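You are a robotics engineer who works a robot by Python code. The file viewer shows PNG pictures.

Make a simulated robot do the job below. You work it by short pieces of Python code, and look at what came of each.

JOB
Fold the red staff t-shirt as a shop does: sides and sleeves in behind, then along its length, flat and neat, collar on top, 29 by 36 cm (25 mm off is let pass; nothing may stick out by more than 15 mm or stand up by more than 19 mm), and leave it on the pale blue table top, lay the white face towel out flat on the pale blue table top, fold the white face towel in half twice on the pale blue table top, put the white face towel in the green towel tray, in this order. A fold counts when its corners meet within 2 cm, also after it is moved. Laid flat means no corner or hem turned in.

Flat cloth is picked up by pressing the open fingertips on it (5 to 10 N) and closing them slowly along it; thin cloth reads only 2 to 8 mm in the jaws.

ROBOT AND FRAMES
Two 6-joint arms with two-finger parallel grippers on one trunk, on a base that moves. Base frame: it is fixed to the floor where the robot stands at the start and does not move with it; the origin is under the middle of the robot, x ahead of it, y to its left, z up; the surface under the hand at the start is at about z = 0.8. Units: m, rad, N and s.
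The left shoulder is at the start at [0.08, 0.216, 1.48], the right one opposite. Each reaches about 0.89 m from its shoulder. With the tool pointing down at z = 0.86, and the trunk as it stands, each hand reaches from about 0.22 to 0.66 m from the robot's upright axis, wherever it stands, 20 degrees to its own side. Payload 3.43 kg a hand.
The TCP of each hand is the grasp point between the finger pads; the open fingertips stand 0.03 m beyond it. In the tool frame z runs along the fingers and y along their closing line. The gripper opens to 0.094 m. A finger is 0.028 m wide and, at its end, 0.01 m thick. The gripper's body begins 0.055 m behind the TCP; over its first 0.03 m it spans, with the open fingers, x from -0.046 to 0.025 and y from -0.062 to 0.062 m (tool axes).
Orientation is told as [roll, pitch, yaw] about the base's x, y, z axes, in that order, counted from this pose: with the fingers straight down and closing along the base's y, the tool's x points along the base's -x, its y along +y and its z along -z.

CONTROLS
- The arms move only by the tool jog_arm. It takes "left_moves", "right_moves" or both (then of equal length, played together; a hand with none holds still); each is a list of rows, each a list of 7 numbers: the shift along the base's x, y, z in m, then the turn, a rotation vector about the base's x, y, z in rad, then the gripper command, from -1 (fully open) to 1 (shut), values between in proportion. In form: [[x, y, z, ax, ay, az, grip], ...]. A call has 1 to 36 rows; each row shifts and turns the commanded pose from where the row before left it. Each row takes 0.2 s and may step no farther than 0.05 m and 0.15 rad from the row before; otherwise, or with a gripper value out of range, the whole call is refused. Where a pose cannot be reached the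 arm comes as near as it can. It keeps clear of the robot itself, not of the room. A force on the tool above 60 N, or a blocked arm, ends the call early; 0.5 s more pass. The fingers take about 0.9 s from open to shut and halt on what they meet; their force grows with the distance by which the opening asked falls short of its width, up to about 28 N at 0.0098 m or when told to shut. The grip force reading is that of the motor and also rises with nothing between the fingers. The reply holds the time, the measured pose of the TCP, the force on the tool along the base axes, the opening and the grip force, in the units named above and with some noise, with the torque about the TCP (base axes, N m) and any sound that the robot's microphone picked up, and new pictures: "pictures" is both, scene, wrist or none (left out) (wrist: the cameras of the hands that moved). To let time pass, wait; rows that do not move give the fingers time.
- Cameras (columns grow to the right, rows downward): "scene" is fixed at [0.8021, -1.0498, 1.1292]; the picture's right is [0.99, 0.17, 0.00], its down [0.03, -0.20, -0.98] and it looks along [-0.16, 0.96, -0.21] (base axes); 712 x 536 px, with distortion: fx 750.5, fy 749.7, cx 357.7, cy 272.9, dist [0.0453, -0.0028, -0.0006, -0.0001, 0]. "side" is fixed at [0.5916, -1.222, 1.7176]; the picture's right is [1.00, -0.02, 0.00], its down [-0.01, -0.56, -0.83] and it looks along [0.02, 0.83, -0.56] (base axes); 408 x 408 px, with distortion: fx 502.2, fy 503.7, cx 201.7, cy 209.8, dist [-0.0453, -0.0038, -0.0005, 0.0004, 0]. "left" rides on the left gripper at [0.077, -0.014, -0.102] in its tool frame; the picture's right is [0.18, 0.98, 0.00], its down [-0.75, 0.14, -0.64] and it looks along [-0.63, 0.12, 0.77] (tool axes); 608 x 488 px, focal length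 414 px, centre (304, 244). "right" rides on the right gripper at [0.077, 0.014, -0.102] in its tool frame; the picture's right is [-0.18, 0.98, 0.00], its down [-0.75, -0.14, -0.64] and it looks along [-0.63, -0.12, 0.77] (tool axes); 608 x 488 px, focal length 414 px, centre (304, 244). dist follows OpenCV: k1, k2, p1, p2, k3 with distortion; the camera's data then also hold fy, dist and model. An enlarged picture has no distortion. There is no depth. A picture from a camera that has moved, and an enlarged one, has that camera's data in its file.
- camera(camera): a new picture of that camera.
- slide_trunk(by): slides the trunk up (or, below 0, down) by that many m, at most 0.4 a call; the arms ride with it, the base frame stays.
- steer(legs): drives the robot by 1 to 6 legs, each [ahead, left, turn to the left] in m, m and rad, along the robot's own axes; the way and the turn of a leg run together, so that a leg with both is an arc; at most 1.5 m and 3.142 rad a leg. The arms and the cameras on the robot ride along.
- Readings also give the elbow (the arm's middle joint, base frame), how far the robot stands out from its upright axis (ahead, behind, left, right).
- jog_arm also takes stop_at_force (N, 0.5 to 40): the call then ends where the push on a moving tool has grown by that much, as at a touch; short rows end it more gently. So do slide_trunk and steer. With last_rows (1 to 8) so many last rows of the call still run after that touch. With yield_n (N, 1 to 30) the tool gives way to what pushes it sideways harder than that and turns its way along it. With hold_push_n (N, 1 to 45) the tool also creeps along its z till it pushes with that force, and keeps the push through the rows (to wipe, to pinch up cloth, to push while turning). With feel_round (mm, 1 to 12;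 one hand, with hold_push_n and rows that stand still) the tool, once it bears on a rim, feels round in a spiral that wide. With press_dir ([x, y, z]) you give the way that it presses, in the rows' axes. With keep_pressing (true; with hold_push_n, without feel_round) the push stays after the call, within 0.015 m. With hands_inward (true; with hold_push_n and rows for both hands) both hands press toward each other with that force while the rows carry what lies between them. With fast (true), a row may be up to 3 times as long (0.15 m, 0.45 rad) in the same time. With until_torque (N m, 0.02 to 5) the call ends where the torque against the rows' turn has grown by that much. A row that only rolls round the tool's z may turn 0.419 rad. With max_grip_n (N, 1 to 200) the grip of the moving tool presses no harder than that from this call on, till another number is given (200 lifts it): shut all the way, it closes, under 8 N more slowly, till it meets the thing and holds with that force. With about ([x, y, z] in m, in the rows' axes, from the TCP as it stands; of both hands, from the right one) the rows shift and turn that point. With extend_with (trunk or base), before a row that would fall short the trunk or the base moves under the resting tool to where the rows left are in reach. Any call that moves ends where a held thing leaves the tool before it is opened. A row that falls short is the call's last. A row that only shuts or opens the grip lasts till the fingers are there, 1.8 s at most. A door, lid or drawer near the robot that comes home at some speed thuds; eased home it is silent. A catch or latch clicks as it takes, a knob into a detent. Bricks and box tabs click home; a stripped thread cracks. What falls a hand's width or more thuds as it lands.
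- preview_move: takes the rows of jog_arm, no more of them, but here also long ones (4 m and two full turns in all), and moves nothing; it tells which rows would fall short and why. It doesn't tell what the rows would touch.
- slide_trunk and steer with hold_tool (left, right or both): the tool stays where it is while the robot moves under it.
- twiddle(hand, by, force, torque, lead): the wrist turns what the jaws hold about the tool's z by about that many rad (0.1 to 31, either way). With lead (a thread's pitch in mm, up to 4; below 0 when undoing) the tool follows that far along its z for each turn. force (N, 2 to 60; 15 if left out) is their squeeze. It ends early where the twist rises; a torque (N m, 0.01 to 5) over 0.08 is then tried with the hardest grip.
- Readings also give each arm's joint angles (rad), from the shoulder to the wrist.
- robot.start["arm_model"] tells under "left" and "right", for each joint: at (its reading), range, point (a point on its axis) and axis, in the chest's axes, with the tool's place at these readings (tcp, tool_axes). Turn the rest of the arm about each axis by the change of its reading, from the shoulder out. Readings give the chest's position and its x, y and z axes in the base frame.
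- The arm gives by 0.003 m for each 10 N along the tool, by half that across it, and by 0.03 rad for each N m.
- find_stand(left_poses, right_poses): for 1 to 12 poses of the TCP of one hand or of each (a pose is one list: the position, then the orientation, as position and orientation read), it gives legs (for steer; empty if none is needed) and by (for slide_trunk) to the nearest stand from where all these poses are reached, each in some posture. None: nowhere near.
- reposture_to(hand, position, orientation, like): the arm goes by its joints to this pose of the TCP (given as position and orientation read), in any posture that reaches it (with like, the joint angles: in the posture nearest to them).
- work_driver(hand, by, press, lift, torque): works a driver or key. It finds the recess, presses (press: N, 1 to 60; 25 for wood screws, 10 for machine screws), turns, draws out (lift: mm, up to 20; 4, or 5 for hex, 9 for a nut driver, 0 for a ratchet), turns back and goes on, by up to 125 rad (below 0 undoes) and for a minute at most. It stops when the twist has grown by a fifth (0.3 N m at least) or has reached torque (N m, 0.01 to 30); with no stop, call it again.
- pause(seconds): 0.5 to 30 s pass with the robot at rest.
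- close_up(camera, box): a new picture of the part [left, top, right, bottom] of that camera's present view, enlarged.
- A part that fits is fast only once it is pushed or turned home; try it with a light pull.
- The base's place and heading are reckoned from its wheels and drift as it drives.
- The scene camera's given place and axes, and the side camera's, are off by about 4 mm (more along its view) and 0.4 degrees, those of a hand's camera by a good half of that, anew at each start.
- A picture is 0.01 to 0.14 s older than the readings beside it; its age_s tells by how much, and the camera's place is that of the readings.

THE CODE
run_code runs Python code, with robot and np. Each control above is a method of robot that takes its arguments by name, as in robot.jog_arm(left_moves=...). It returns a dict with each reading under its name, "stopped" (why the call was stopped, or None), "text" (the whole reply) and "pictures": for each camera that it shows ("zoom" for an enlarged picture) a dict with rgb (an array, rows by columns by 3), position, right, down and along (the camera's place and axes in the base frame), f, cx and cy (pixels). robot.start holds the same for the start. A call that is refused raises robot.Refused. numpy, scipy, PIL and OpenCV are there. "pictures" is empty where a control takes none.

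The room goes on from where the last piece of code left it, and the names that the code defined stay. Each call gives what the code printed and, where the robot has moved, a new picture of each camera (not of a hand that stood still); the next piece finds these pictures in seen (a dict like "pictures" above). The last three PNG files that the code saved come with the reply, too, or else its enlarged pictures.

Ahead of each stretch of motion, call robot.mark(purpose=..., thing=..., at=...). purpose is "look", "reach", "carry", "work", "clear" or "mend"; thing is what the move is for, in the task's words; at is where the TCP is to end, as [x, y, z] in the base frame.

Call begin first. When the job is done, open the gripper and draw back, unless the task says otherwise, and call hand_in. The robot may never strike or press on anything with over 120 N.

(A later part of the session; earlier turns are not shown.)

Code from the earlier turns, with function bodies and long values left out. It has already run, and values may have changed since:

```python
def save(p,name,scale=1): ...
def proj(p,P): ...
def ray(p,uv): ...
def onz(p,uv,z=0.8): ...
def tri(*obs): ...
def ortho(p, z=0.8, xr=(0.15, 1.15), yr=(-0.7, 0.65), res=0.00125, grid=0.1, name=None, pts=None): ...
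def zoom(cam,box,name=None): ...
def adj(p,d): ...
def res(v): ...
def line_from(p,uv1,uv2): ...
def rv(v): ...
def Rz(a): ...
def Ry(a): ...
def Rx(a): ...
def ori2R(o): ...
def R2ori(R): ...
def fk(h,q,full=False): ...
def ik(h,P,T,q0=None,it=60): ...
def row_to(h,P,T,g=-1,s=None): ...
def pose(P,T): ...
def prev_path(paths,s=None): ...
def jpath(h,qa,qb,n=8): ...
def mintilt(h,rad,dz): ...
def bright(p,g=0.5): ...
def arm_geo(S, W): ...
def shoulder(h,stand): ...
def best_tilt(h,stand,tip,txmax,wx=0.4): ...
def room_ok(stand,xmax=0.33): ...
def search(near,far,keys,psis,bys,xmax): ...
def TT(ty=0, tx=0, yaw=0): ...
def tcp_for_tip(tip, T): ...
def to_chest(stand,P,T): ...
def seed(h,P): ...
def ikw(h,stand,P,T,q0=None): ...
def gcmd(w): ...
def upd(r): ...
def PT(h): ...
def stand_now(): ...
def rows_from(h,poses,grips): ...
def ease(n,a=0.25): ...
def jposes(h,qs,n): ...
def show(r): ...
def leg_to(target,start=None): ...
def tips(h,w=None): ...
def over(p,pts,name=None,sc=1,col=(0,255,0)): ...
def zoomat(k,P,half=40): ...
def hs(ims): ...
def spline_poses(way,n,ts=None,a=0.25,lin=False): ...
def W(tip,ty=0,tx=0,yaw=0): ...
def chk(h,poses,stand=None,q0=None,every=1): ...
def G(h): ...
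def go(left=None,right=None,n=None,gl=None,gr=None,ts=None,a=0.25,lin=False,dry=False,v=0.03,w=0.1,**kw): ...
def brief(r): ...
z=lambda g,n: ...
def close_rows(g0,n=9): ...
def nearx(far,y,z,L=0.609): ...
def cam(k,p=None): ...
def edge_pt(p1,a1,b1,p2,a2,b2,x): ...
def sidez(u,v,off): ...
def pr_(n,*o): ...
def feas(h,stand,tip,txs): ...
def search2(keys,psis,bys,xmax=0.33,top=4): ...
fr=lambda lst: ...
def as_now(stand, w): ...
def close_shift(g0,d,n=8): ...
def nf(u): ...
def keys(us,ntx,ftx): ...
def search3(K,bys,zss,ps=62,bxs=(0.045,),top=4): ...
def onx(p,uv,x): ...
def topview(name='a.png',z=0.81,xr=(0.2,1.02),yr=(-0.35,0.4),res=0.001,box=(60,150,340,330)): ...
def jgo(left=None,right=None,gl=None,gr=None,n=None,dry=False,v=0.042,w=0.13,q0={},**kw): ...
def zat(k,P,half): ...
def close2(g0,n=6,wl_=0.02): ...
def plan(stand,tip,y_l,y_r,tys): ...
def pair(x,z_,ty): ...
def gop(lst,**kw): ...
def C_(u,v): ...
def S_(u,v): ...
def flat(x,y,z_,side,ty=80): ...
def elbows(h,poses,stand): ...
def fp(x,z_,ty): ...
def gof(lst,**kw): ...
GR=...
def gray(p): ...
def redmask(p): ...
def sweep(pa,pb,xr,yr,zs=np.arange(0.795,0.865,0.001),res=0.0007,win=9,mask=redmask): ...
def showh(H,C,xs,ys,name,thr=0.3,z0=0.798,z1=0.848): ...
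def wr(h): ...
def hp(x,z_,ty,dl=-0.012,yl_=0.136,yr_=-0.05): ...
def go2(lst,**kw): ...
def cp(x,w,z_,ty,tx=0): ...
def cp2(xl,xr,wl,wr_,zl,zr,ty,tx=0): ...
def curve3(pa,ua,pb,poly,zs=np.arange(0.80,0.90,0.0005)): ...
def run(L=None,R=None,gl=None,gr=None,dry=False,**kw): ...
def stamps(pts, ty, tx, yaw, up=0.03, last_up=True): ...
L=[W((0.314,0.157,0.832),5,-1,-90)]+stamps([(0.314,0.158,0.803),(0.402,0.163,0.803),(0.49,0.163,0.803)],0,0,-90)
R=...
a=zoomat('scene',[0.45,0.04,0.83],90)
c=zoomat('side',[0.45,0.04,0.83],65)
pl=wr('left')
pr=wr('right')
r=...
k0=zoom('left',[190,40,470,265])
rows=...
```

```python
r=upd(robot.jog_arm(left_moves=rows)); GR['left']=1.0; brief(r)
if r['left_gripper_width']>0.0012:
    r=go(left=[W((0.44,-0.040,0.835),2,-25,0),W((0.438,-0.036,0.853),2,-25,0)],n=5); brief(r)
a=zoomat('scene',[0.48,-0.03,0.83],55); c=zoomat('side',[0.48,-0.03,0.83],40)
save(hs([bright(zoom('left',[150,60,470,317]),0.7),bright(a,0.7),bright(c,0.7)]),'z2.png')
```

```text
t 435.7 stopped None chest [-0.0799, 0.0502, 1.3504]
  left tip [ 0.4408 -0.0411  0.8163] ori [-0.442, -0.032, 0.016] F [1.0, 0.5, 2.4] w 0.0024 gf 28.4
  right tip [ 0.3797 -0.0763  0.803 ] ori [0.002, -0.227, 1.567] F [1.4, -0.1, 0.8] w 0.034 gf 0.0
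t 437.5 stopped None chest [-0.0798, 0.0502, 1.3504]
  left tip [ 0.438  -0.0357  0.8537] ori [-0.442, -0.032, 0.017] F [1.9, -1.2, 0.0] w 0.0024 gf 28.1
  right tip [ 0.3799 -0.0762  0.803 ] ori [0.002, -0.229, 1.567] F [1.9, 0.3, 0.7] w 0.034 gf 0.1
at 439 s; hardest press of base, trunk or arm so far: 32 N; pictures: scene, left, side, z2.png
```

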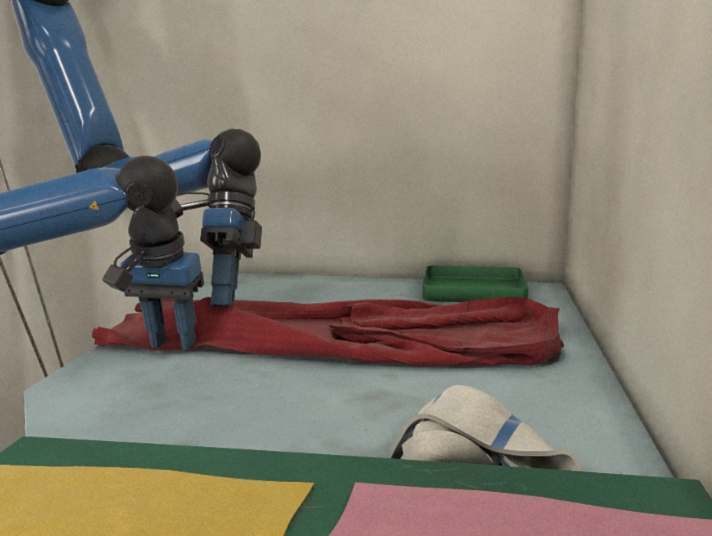

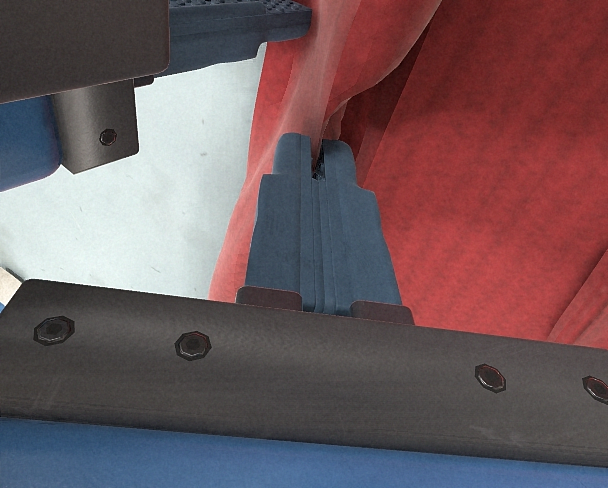

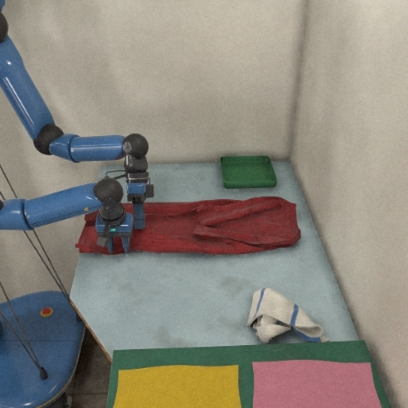

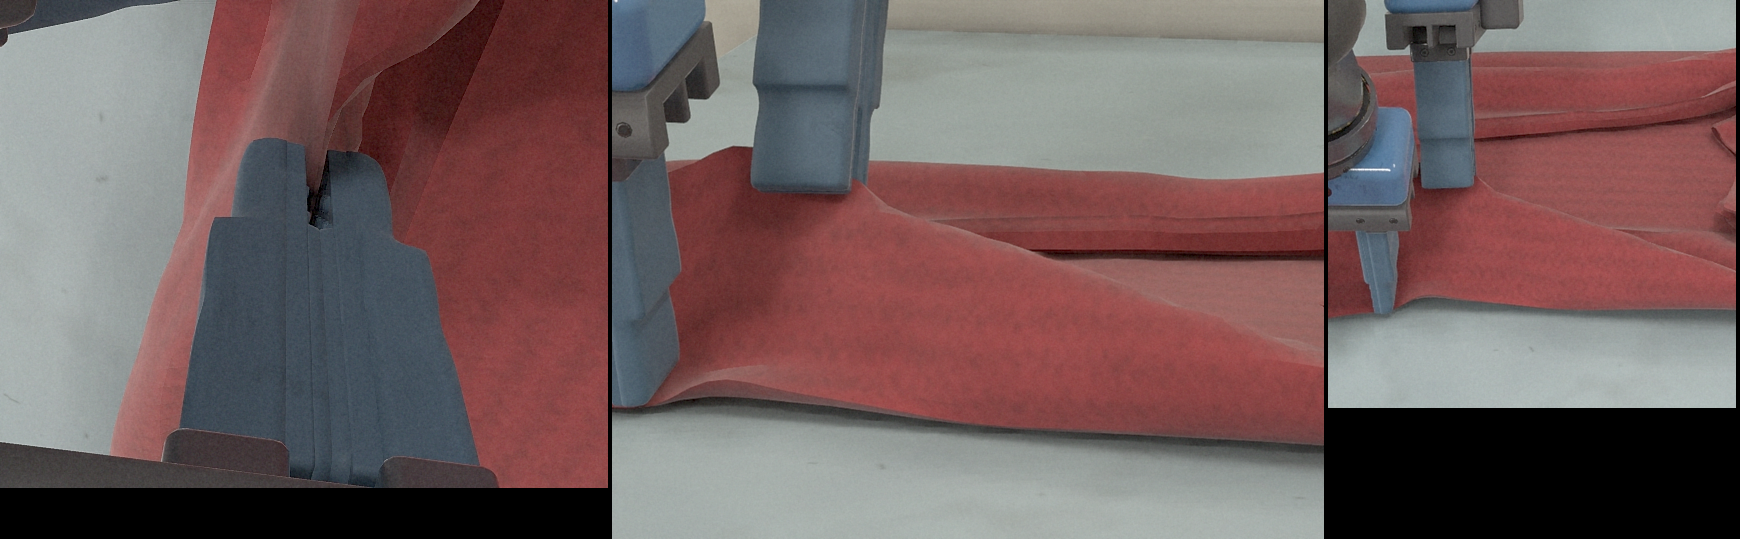

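```python
r=go(left=[W((0.438,-0.020,0.842),2,-28,0),W((0.438,-0.008,0.819),2,-32,0)],n=6); brief(r)
a=zoomat('scene',[0.48,-0.03,0.83],60); c=zoomat('side',[0.48,-0.03,0.83],45)
save(hs([bright(zoom('left',[150,40,470,297]),0.7),bright(a,0.7),bright(c,0.7)]),'z2.png')
```

```text
t 442.2 stopped None chest [-0.0798, 0.0501, 1.3504]
  left tip [ 0.4376 -0.0087  0.8182] ori [-0.546, -0.031, 0.021] F [0.2, -1.9, 2.0] w 0.0024 gf 28.2
  right tip [ 0.3798 -0.0763  0.8027] ori [0.002, -0.229, 1.567] F [1.9, 0.2, 0.0] w 0.034 gf 0.0
at 442 s; hardest press of base, trunk or arm so far: 32 N; pictures: scene, left, side, z2.png
```

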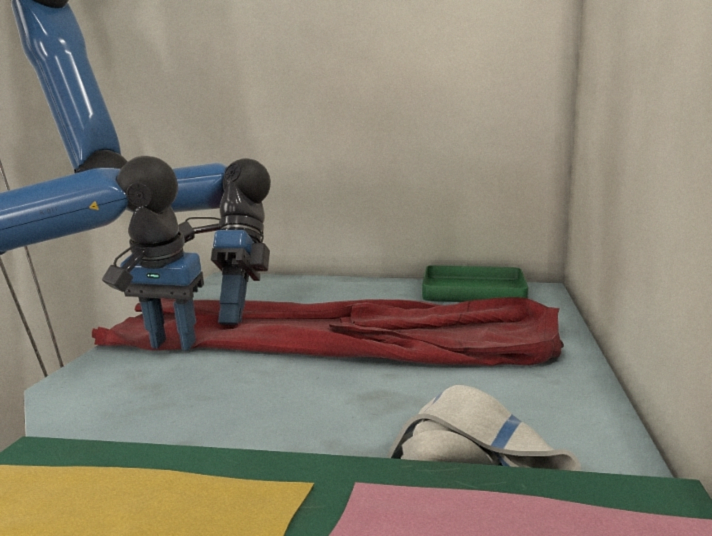

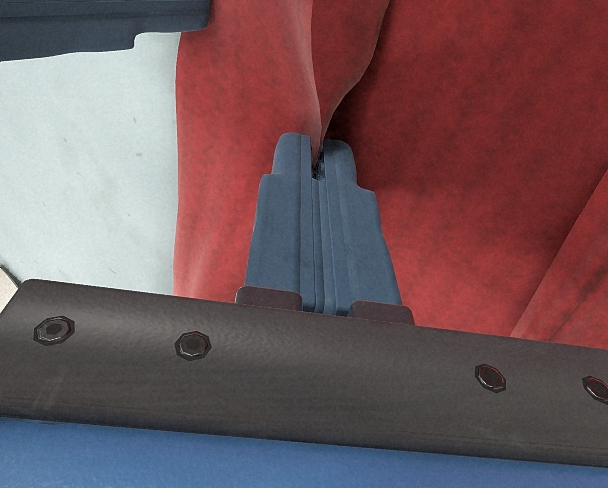

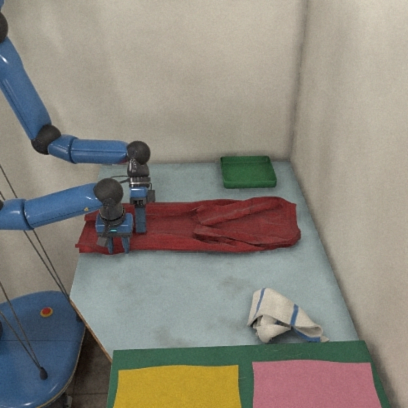

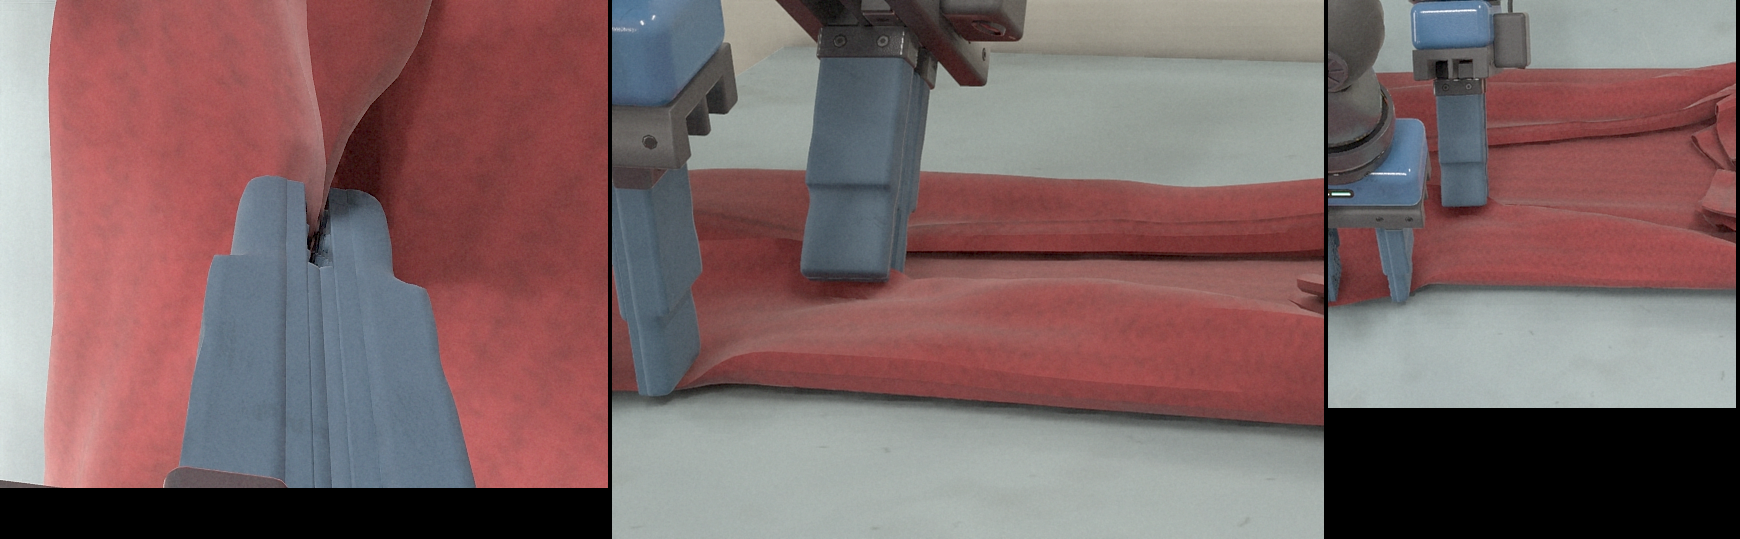

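```python
robot.mark(purpose='work',thing='press the side folds of the red staff t-shirt flat',at=[0.556,-0.078,0.835])
r=upd(robot.jog_arm(left_moves=z(gcmd(0.0135),1))); GR['left']=gcmd(0.0135)
R=[W((0.38,-0.076,0.82),0,11,90),W((0.345,-0.074,0.84),2,7,90),W((0.305,-0.072,0.84),3,3,90),W((0.30,-0.072,0.826),1,1,90)]+stamps([(0.30,-0.072,0.8035)],1,0,90,up=0.035)
R+=[W((0.335,-0.068,0.842),2,1,90),W((0.38,-0.064,0.844),2,2,90),W((0.425,-0.060,0.844),1,2,90),W((0.465,-0.056,0.838),0,2,90)]
for x_ in (0.468,0.556):
    if x_>0.5: R+=[W((0.51,-0.064,0.84),0,2,90),W((0.553,-0.058,0.838),0,2,90)]
    R+=[W((x_,-0.060,0.822),0,2,90),W((x_,-0.070,0.812),0,2,90),W((x_,-0.075,0.8045),0,2,90),W((x_,-0.075,0.8040),0,2,90),W((x_,-0.075,0.825),0,2,90)]
R+=[W((0.56,-0.078,0.85),2,4,90),W((0.565,-0.08,0.868),4,6,90)]
Lm=spline_poses([PT('left'),W((0.439,0.012,0.828),2,-31,-3),W((0.50,0.09,0.862),3,-16,-42),W((0.575,0.16,0.838),0,0,-90)],15,ts=[0,0.14,0.55,1],a=0.15)
L=Lm+[W((0.577,0.162,0.815),0,0,-90)]+[W((0.577,0.162,0.8045),0,0,-90)]*(len(R)-19)+[W((0.577,0.162,0.825),0,0,-90),W((0.572,0.162,0.85),2,-4,-90),W((0.565,0.162,0.868),4,-6,-90)]
r=run(L,R,gl=list(np.interp(np.arange(len(L)),[0,4,12],[GR['left'],GR['left'],gcmd(0.034)]))); brief(r)
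a=zoomat('scene',[0.45,0.04,0.83],90); c=zoomat('side',[0.45,0.04,0.83],65)
save(hs([bright(a,0.7),bright(c,0.7)]),'z2.png')
pl=wr('left');pr=wr('right'); save(hs([ortho(pl,z=0.812,xr=(0.4,0.78),yr=(0.0,0.24),res=0.0005,grid=0.02),ortho(pr,z=0.812,xr=(0.4,0.78),yr=(-0.14,0.1),res=0.0005,grid=0.02)]),'z3.png')
```

```text
Traceback (most recent call last):
  File "code163", line 11, in <module>
    r=run(L,R,gl=list(np.interp(np.arange(len(L)),[0,4,12],[GR['left'],GR['left'],gcmd(0.034)]))); brief(r)
  File "code158", line 11, in run
    r=upd(robot.jog_arm(**args,**kw))
          ~~~~~~~~~~~~~^^^^^^^^^^^^^
Refused: row 6 steps farther than a row can; nothing moved
at 444 s; hardest press of base, trunk or arm so far: 32 N; pictures: scene, left, side
```

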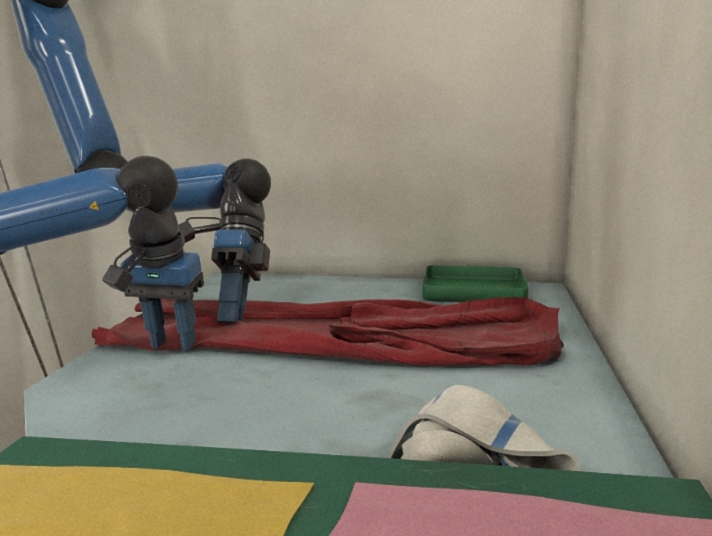

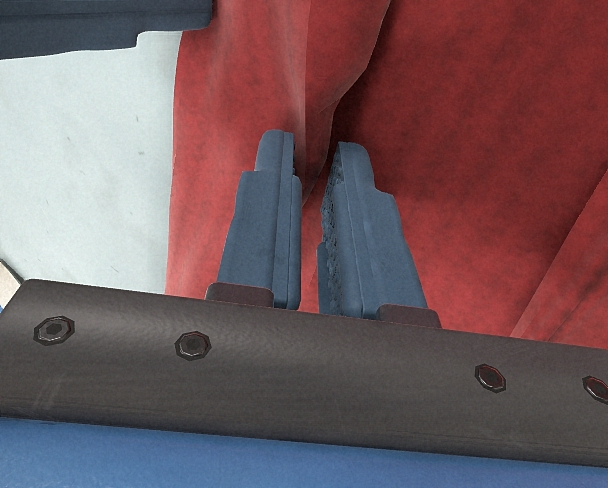

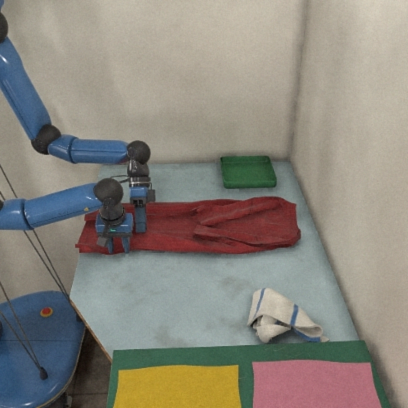

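```python
def stepmax(h,ps):
    A=np.array(rows_from(h,ps,[0]*len(ps))); return np.linalg.norm(A[:,:3],axis=1).max().round(3),np.linalg.norm(A[:,3:6],axis=1).max().round(3)
Lm=spline_poses([PT('left'),W((0.439,0.012,0.828),2,-30,-6),W((0.50,0.09,0.862),3,-16,-45),W((0.575,0.16,0.832),0,0,-90)],17,ts=[0,0.12,0.54,1],a=0.1)
L=Lm+[W((0.577,0.162,0.812),0,0,-90)]+[W((0.577,0.162,0.8045),0,0,-90)]*(len(R)-21)+[W((0.577,0.162,0.825),0,0,-90),W((0.572,0.162,0.85),2,-4,-90),W((0.565,0.162,0.868),4,-6,-90)]
print(len(L),len(R),stepmax('left',L),stepmax('right',R))
r=run(L,R,gl=list(np.interp(np.arange(len(L)),[0,4,12],[GR['left'],GR['left'],gcmd(0.034)]))); brief(r)
a=zoomat('scene',[0.45,0.04,0.83],90); c=zoomat('side',[0.45,0.04,0.83],65)
save(hs([bright(a,0.7),bright(c,0.7)]),'z2.png')
pl=wr('left');pr=wr('right'); save(hs([ortho(pl,z=0.812,xr=(0.4,0.78),yr=(0.0,0.24),res=0.0005,grid=0.02),ortho(pr,z=0.812,xr=(0.4,0.78),yr=(-0.14,0.1),res=0.0005,grid=0.02)]),'z3.png')
```

```text
26 26 (np.float64(0.027), np.float64(0.122)) (np.float64(0.046), np.float64(0.078))
t 449.4 stopped None chest [-0.0799, 0.0501, 1.3504]
  left tip [0.5646 0.1625 0.8677] ori [0.072, -0.096, -1.574] F [2.3, -0.3, 0.6] w 0.0343 gf 0.1
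  right tip [ 0.5647 -0.0804  0.8682] ori [-0.065, -0.103, 1.578] F [0.7, 0.1, -2.2] w 0.034 gf 0.0
at 449 s; hardest press of base, trunk or arm so far: 32 N; pictures: scene, right, left, side, z2.png, z3.png
```

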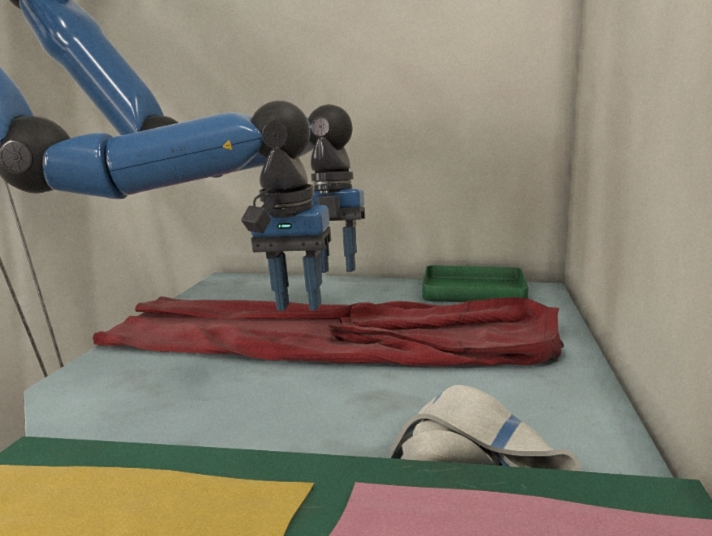

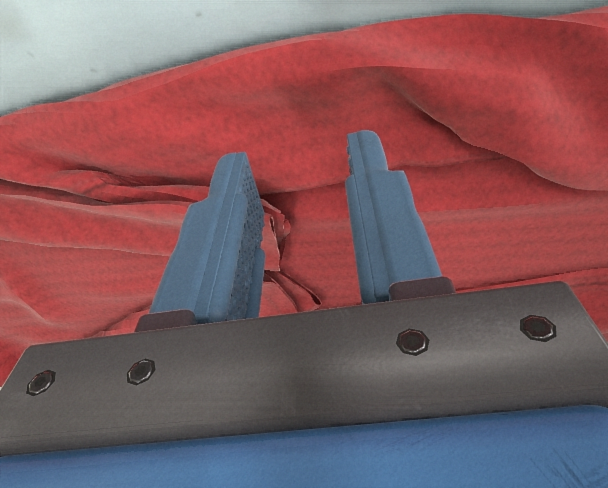

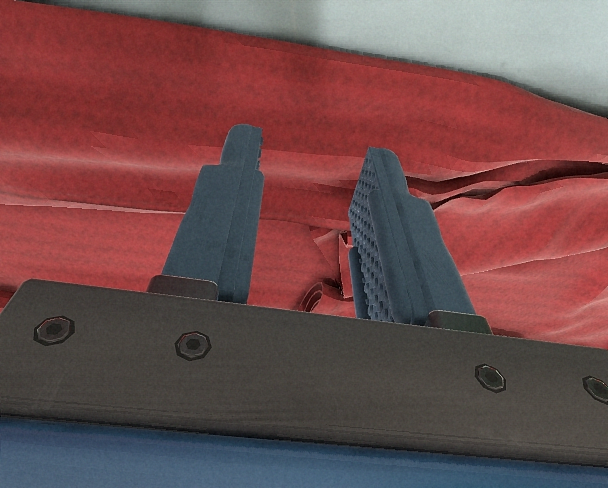

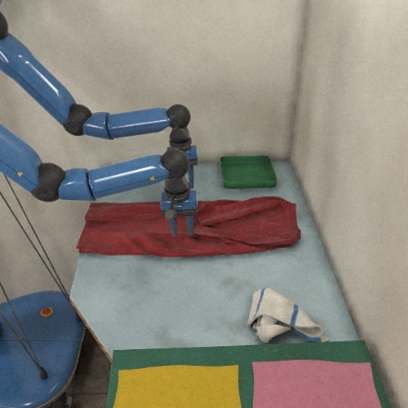

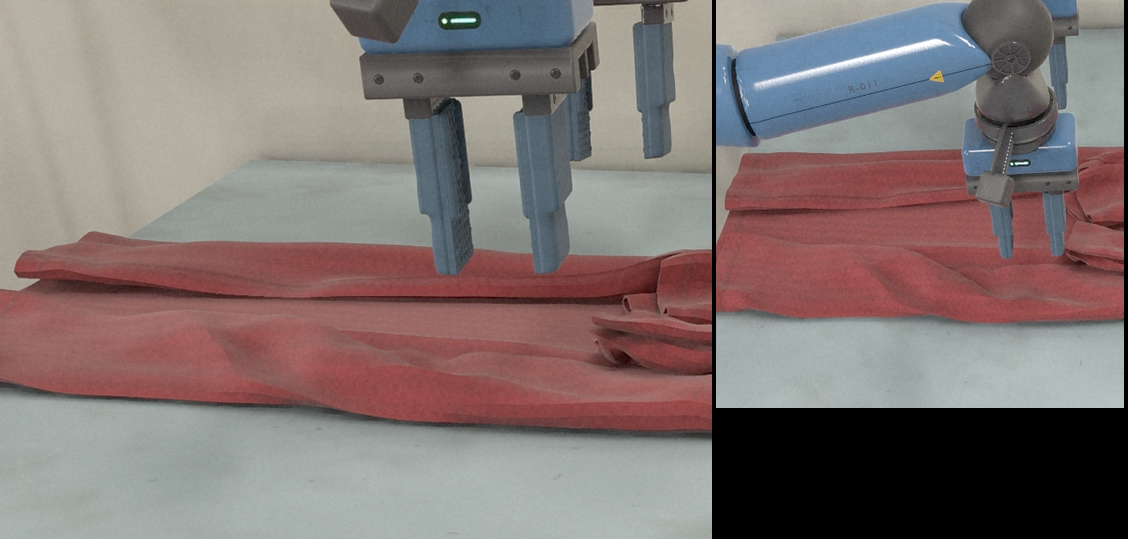

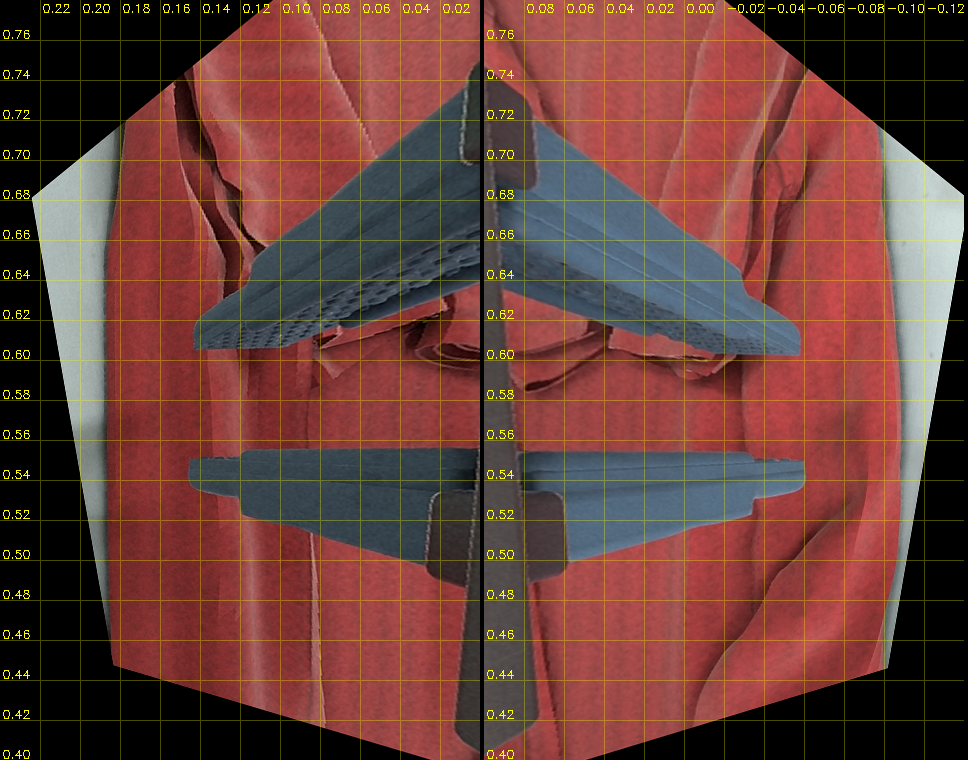

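```python
R=[W((0.53,-0.07,0.866),3,4,90),W((0.49,-0.052,0.856),1,2,90),W((0.462,-0.04,0.84),0,0,90),W((0.458,-0.036,0.822),0,0,90),W((0.458,-0.034,0.806),0,0,90),W((0.458,-0.034,0.8055),0,0,90),W((0.458,-0.034,0.828),0,0,90)]
R+=spline_poses([R[-1],W((0.50,-0.05,0.87),8,3,90),W((0.61,-0.065,0.93),18,6,90)],8)
L=[PT('left')]*7+spline_poses([PT('left'),W((0.61,0.15,0.93),18,-6,-90)],8)
print(stepmax('left',L),stepmax('right',R))
r=run(L,R); brief(r)
robot.mark(purpose='reach',thing='shoulders of the red staff t-shirt',at=[0.87,0.15,0.84])
r=upd(robot.steer(legs=[leg_to((0.10,0.045,0.0))])); print(r['stopped'],r['robot x, y, heading']); brief(r)
```

```text
(np.float64(0.011), np.float64(0.037)) (np.float64(0.045), np.float64(0.055))
t 452.8 stopped None chest [-0.0796, 0.0501, 1.3504]
  left tip [0.6103 0.1491 0.9299] ori [0.312, -0.11, -1.569] F [1.5, -1.2, -0.9] w 0.0343 gf 0.0
  right tip [ 0.6103 -0.0652  0.9299] ori [-0.312, -0.105, 1.569] F [-0.3, 0.7, -3.0] w 0.034 gf 0.1
None [0.1026, 0.0447, 0.004]
t 455.8 stopped None chest [0.1034, 0.0463, 1.3504]
  left tip [0.7928 0.147  0.9296] ori [0.311, -0.11, -1.567] F [0.2, -0.1, 1.7] w 0.0343 gf 0.0
  right tip [ 0.7932 -0.0674  0.9286] ori [-0.312, -0.105, 1.571] F [1.7, 1.5, 0.5] w 0.034 gf 0.0
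at 456 s; hardest press of base, trunk or arm so far: 32 N; pictures: scene, right, left, side
```

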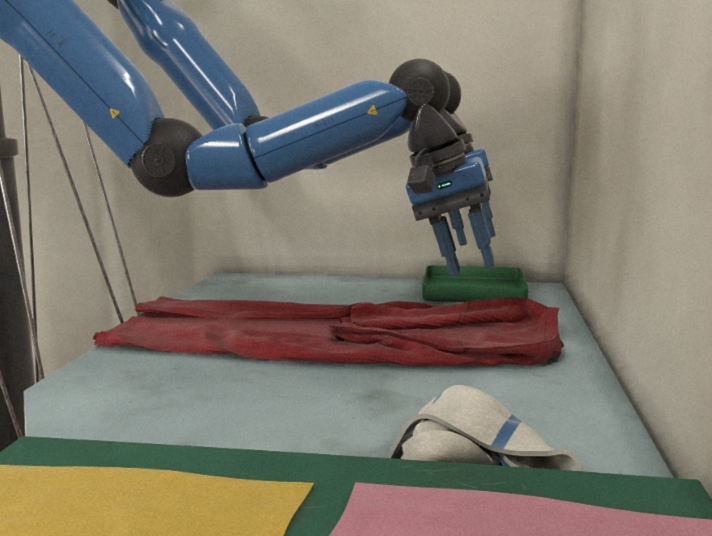

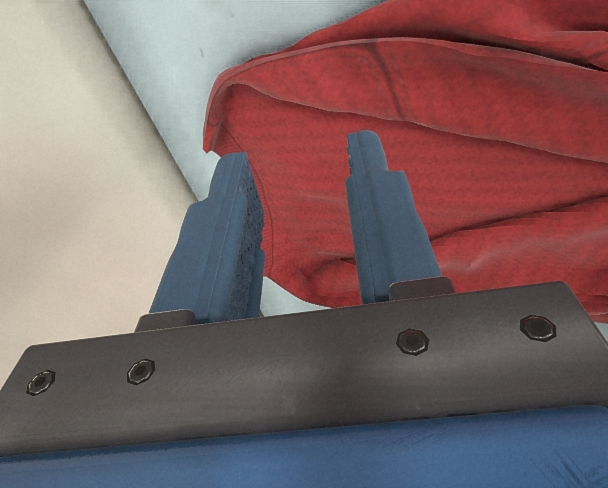

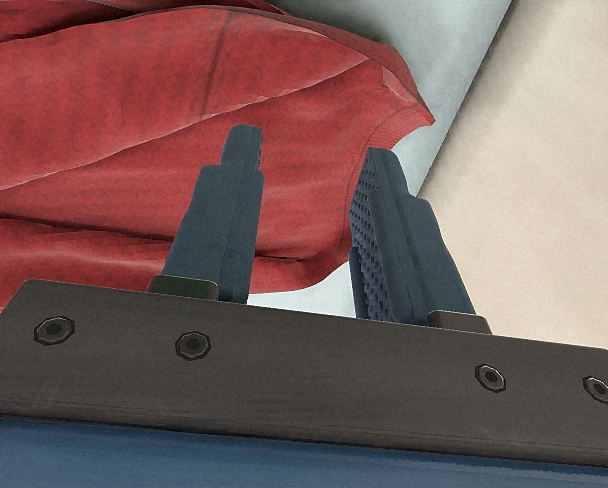

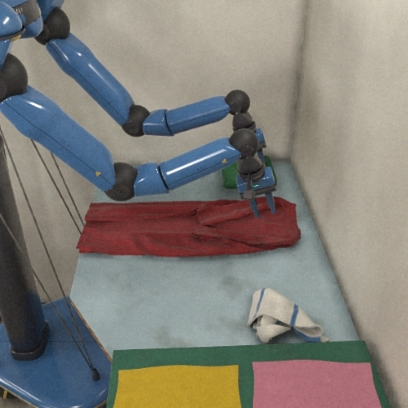

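```python
pl=wr('left');pr=wr('right')
save(hs([ortho(pl,z=0.815,xr=(0.62,0.98),yr=(-0.06,0.22),res=0.0005,grid=0.02),ortho(pr,z=0.815,xr=(0.62,0.98),yr=(-0.14,0.14),res=0.0005,grid=0.02)]),'z3.png')
a=zoomat('scene',[0.80,0.04,0.85],75); c=zoomat('side',[0.80,0.04,0.86],50)
save(hs([over(a,tips('right')+tips('left')),over(c,tips('right')+tips('left'))]),'z2.png')
save(hs([bright(zoom('left',[200,0,470,217]),0.7),bright(zoom('right',[170,0,440,217]),0.7)]),'z1.png')
```

```text
at 456 s; hardest press of base, trunk or arm so far: 32 N; pictures: z3.png, z2.png, z1.png
```

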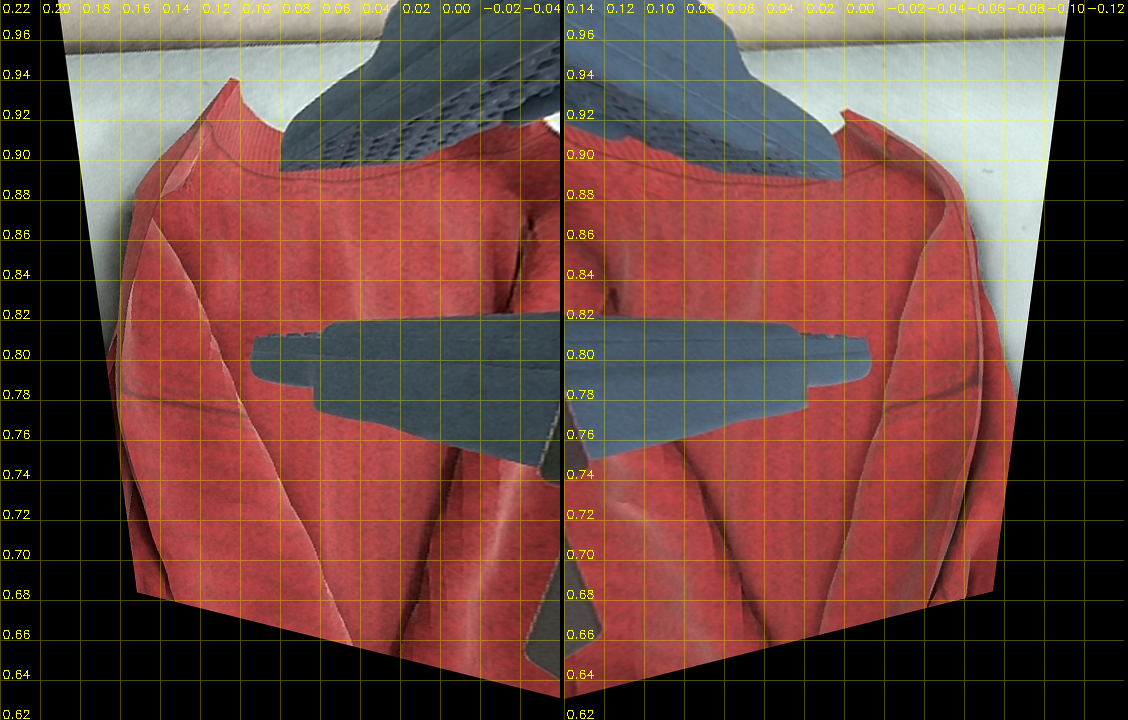

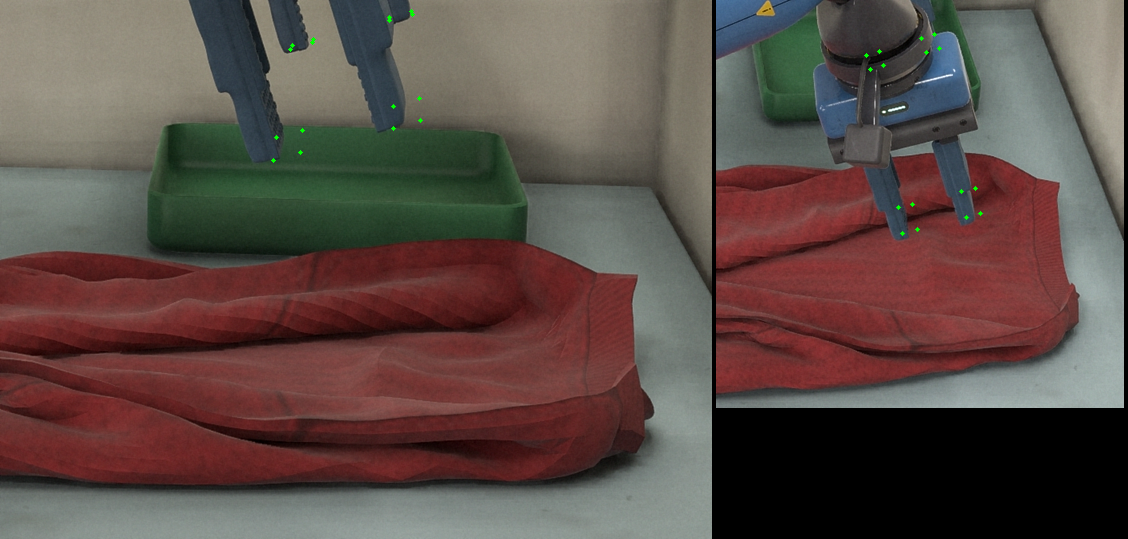

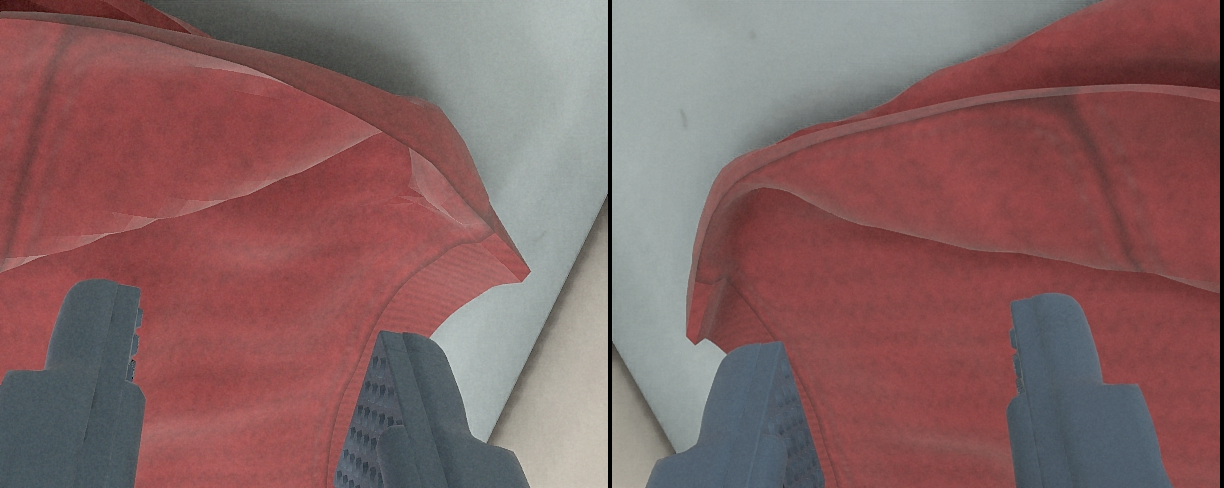

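```python
OFF=np.array([0.004,0.015,0.0])
a=zoomat('scene',[0.85,0.04,0.82],45); c=zoomat('side',[0.85,0.04,0.82],36)
zl=zoom('left',[200,0,470,217]); zr=zoom('right',[170,0,440,217])
save(hs([bright(a,0.7),bright(c,0.7)]),'z2.png')
V9=dict(a=a,c=c,zl=zl,zr=zr,pl=pl,pr=pr)
```

```text
at 456 s; hardest press of base, trunk or arm so far: 32 N; pictures: z2.png
```

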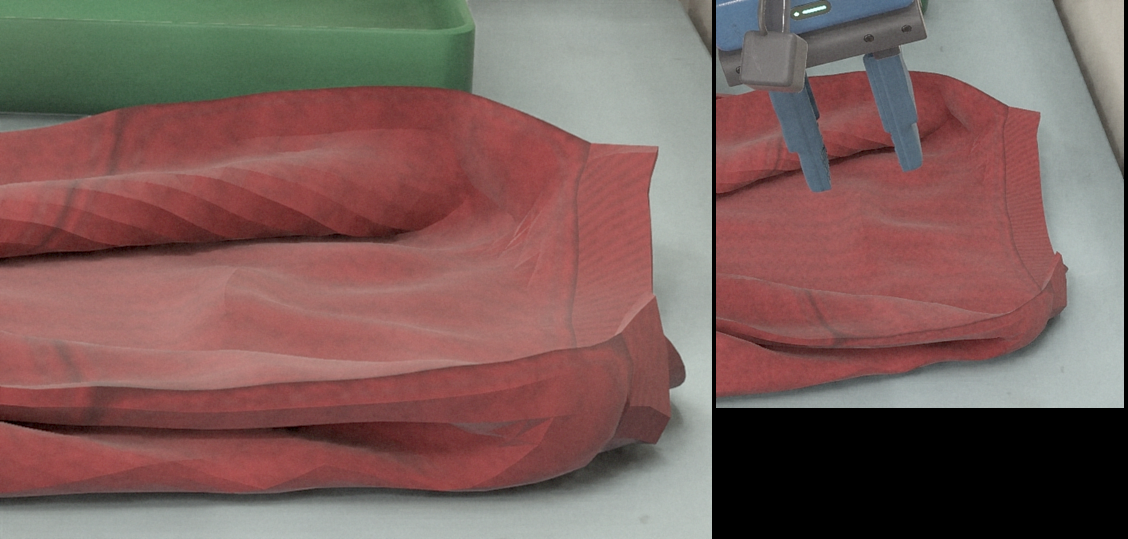

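```python
print('L neck',tri((a,(590,143)),(zl,(493,232))),'\nL rib',tri((a,(657,147)),(zl,(530,272))),'\nL armhole',tri((a,(120,111)),(zl,(72,22))))
print('R neck',tri((a,(617,336)),(zr,(118,280))),'\nR rib',tri((a,(654,296)),(zr,(85,345))),'\nR armhole',tri((a,(97,390)),(zr,(458,95))))
print(curve3(a,[(200,99),(300,89),(380,86),(440,88),(480,95),(530,113),(570,133)],zl,[(72,22),(180,45),(280,82),(340,108),(382,131),(420,160),(460,200),(493,232)]))
print(curve3(a,[(200,387),(300,381),(400,369),(500,358),(560,348),(595,344)],zr,[(458,95),(350,110),(250,130),(170,155),(125,185),(103,230),(100,275)]))
```

```text
L neck (array([0.90913585, 0.12546651, 0.83144237]), [4.203845746553381, 3.7384794430368773]) 
L rib (array([0.92538619, 0.11507787, 0.83410404]), [1.7965454806909227, 1.5125217277755474]) 
L armhole (array([0.78637538, 0.16391953, 0.82541927]), [10.495767219216932, 13.348380862539436])
R neck (array([ 0.90110146, -0.02329571,  0.82191883]), [21.396956421670694, 15.582377479296492]) 
R rib (array([ 0.91328983, -0.00635032,  0.82902206]), [5.76114702052017, 4.093198929301119]) 
R armhole (array([ 0.78818188, -0.06850793,  0.82016181]), [4.795522277101031, 4.767896615529146])
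[[0.8104 0.1627 0.8305 2.1265]
 [0.8367 0.158  0.8355 4.0849]
 [0.8574 0.1526 0.8385 4.2041]
 [0.8727 0.1468 0.84   1.0406]
 [0.8827 0.1407 0.84   0.264 ]
 [0.8951 0.1334 0.8375 0.1844]
 [0.905  0.1277 0.834  0.8144]]
[[ 0.8117 -0.069   0.8225  0.9169]
 [ 0.8333 -0.0674  0.8245  1.7962]
 [ 0.8548 -0.0662  0.828   2.5067]
 [ 0.8767 -0.0577  0.829   0.8391]
 [ 0.8907 -0.0429  0.8275  0.0301]
 [ 0.8996 -0.0286  0.8245  1.9128]]
at 456 s; hardest press of base, trunk or arm so far: 32 N; pictures: none, as the robot has not moved
```

```python
r=upd(robot.slide_trunk(by=-0.06)); brief(r)
gL=W((0.857,0.152,0.823),12,-4,-18); gR=W((0.884,-0.052,0.8125),16,12,45)
hL=W((0.848,0.152,0.865),15,-4,-20); hR=W((0.872,-0.060,0.855),18,12,46)
chk('left',[hL,gL]); chk('right',[hR,gR])
r=go(left=[W((0.815,0.15,0.878),17,-5,-58),hL],right=[W((0.83,-0.064,0.872),18,9,68),hR],gl=gcmd(0.032),gr=gcmd(0.038),w=0.145); brief(r)
save(hs([bright(zoom('left',[150,0,470,257]),0.7),bright(zoom('right',[150,0,470,257]),0.7)]),'z1.png')
```

```text
t 457.1 stopped None chest [0.1026, 0.0463, 1.2899]
  left tip [0.7928 0.147  0.8705] ori [0.312, -0.11, -1.567] F [0.0, -0.2, 1.0] w 0.0343 gf 0.1
  right tip [ 0.7928 -0.0674  0.8699] ori [-0.312, -0.105, 1.571] F [1.1, 0.0, -1.1] w 0.034 gf 0.1
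left err 0.0001 J1 -0.16..-0.15 elbow 0.53..0.91 roll 0.03..0.04 wrist -1.48..-1.28 J7 -0.18..-0.16
right err 0.0040 J1 -0.11..-0.10 elbow 0.29..0.81 roll 0.17..0.19 wrist -1.34..-1.05 J7 -0.72..-0.68
t 459.9 stopped None chest [0.1028, 0.0463, 1.2899]
  left tip [0.8472 0.1522 0.864 ] ori [0.026, -0.265, -0.344] F [0.7, -0.7, 0.7] w 0.0313 gf 0.1
  right tip [ 0.8717 -0.0601  0.8537] ori [-0.077, -0.368, 0.785] F [0.3, 0.4, -1.6] w 0.0381 gf 0.0
at 460 s; hardest press of base, trunk or arm so far: 32 N; pictures: scene, right, left, side, z1.png
```

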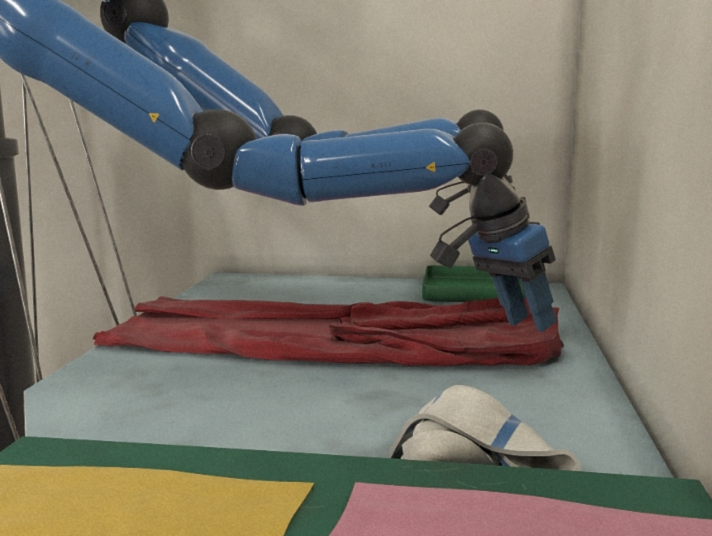

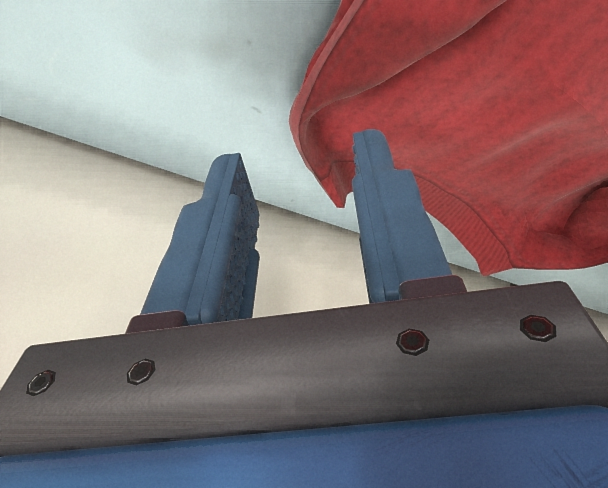

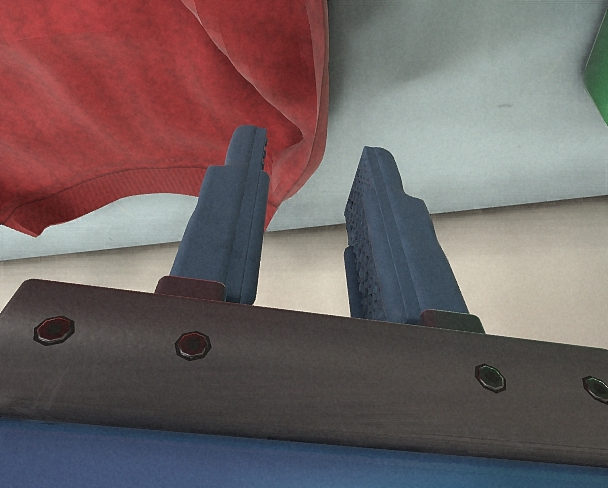

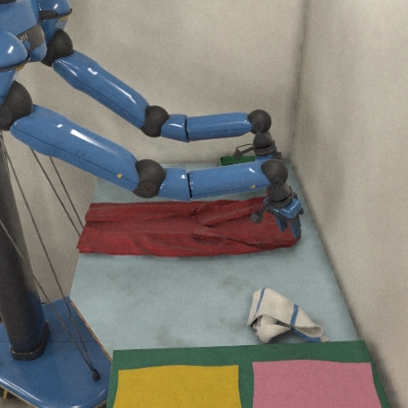

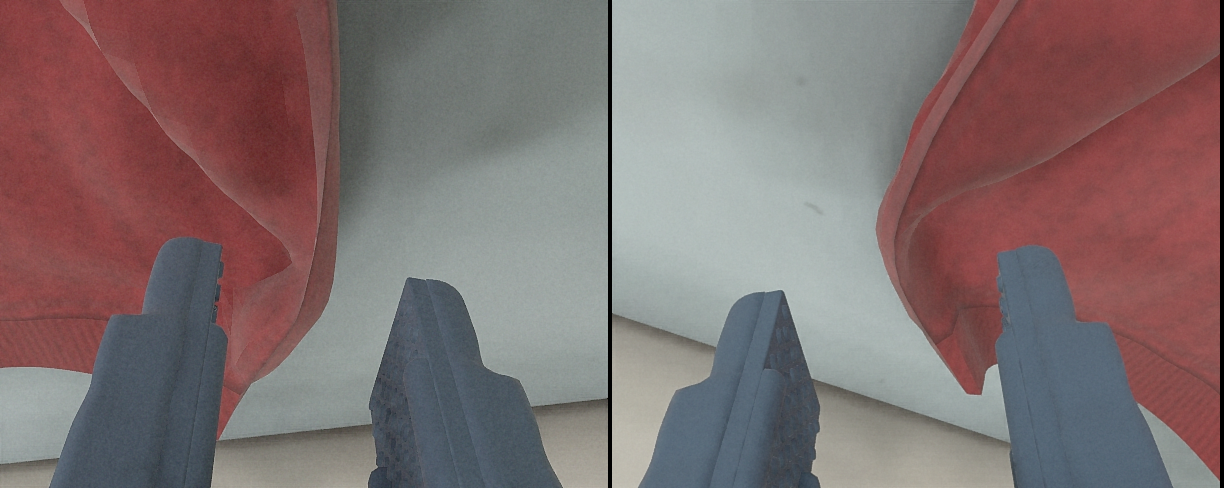

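```python
zl2=zoom('left',[150,0,470,257]); zr2=zoom('right',[150,0,470,257])
print('L neck',tri((zl,(493,232)),(zl2,(240,388))),' L V tip',tri((zl,(382,131)),(zl2,(292,263))))
print('R neck',tri((zr,(120,280)),(zr2,(346,308))),'R rib',tri((zr,(85,345)),(zr2,(368,394))))
sl=curve3(zl2,[(322,60),(320,140),(317,210),(310,265),(290,325),(260,365)],zl,[(72,22),(180,45),(280,82),(340,108),(382,131),(420,160),(460,200),(493,232)]); print(sl)
sr=curve3(zr2,[(365,60),(320,135),(292,200),(283,245),(295,290),(322,325)],zr,[(458,95),(350,112),(250,133),(170,158),(130,185),(108,230),(104,275)]); print(sr)
def tipsof(w_,wd): P,T=w_; return [P+T@np.array([sx*0.0135,sy*wd/2,0.03]) for sy in(-1,1) for sx in (-1,1)]
gR=W((0.884,-0.052,0.8125),19,14,45)
save(hs([over(zl2,tipsof(gL,0.031)),over(zr2,tipsof(gR,0.038))]),'z1.png')
print(np.round(tipsof(gL,0.031),3),np.round(tipsof(gR,0.038),3)); chk('right',[gR]);
```

```text
L neck (array([0.91087943, 0.12407519, 0.82637402]), [3.4883100426170213, 3.3622783319695424])  L V tip (array([0.86627487, 0.1475461 , 0.82511127]), [2.2027858274864904, 2.385928765838047])
R neck (array([ 0.89649337, -0.02569434,  0.82001963]), [4.823681493909248, 5.427715985819495]) R rib (array([ 0.9054343 , -0.01325234,  0.8370767 ]), [2.0463091796549815, 2.331798841647713])
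[[0.8174 0.1609 0.827  0.3509]
 [0.832  0.1586 0.83   0.5146]
 [0.846  0.1561 0.8335 0.3071]
 [0.8583 0.1529 0.8365 0.1426]
 [0.8739 0.1459 0.839  0.4971]
 [0.8925 0.1346 0.834  0.2902]]
[[ 0.8498 -0.0568  0.8     0.6794]
 [ 0.8703 -0.0539  0.8     3.3729]
 [ 0.8448 -0.078   0.858   7.2381]
 [ 0.8276 -0.0905  0.888   5.5985]
 [ 0.8597 -0.0676  0.8605  0.1987]
 [ 0.8757 -0.0503  0.85    0.2366]]
[[0.865 0.133 0.829]
 [0.84  0.141 0.823]
 [0.874 0.163 0.829]
 [0.849 0.171 0.823]] [[ 0.906 -0.058  0.824]
 [ 0.888 -0.075  0.813]
 [ 0.88  -0.029  0.822]
 [ 0.862 -0.046  0.812]]
right err 0.0001 J1 -0.10..-0.10 elbow 0.49..0.49 roll 0.22..0.22 wrist -1.09..-1.09 J7 -0.71..-0.71
at 460 s; hardest press of base, trunk or arm so far: 32 N; pictures: z1.png
```

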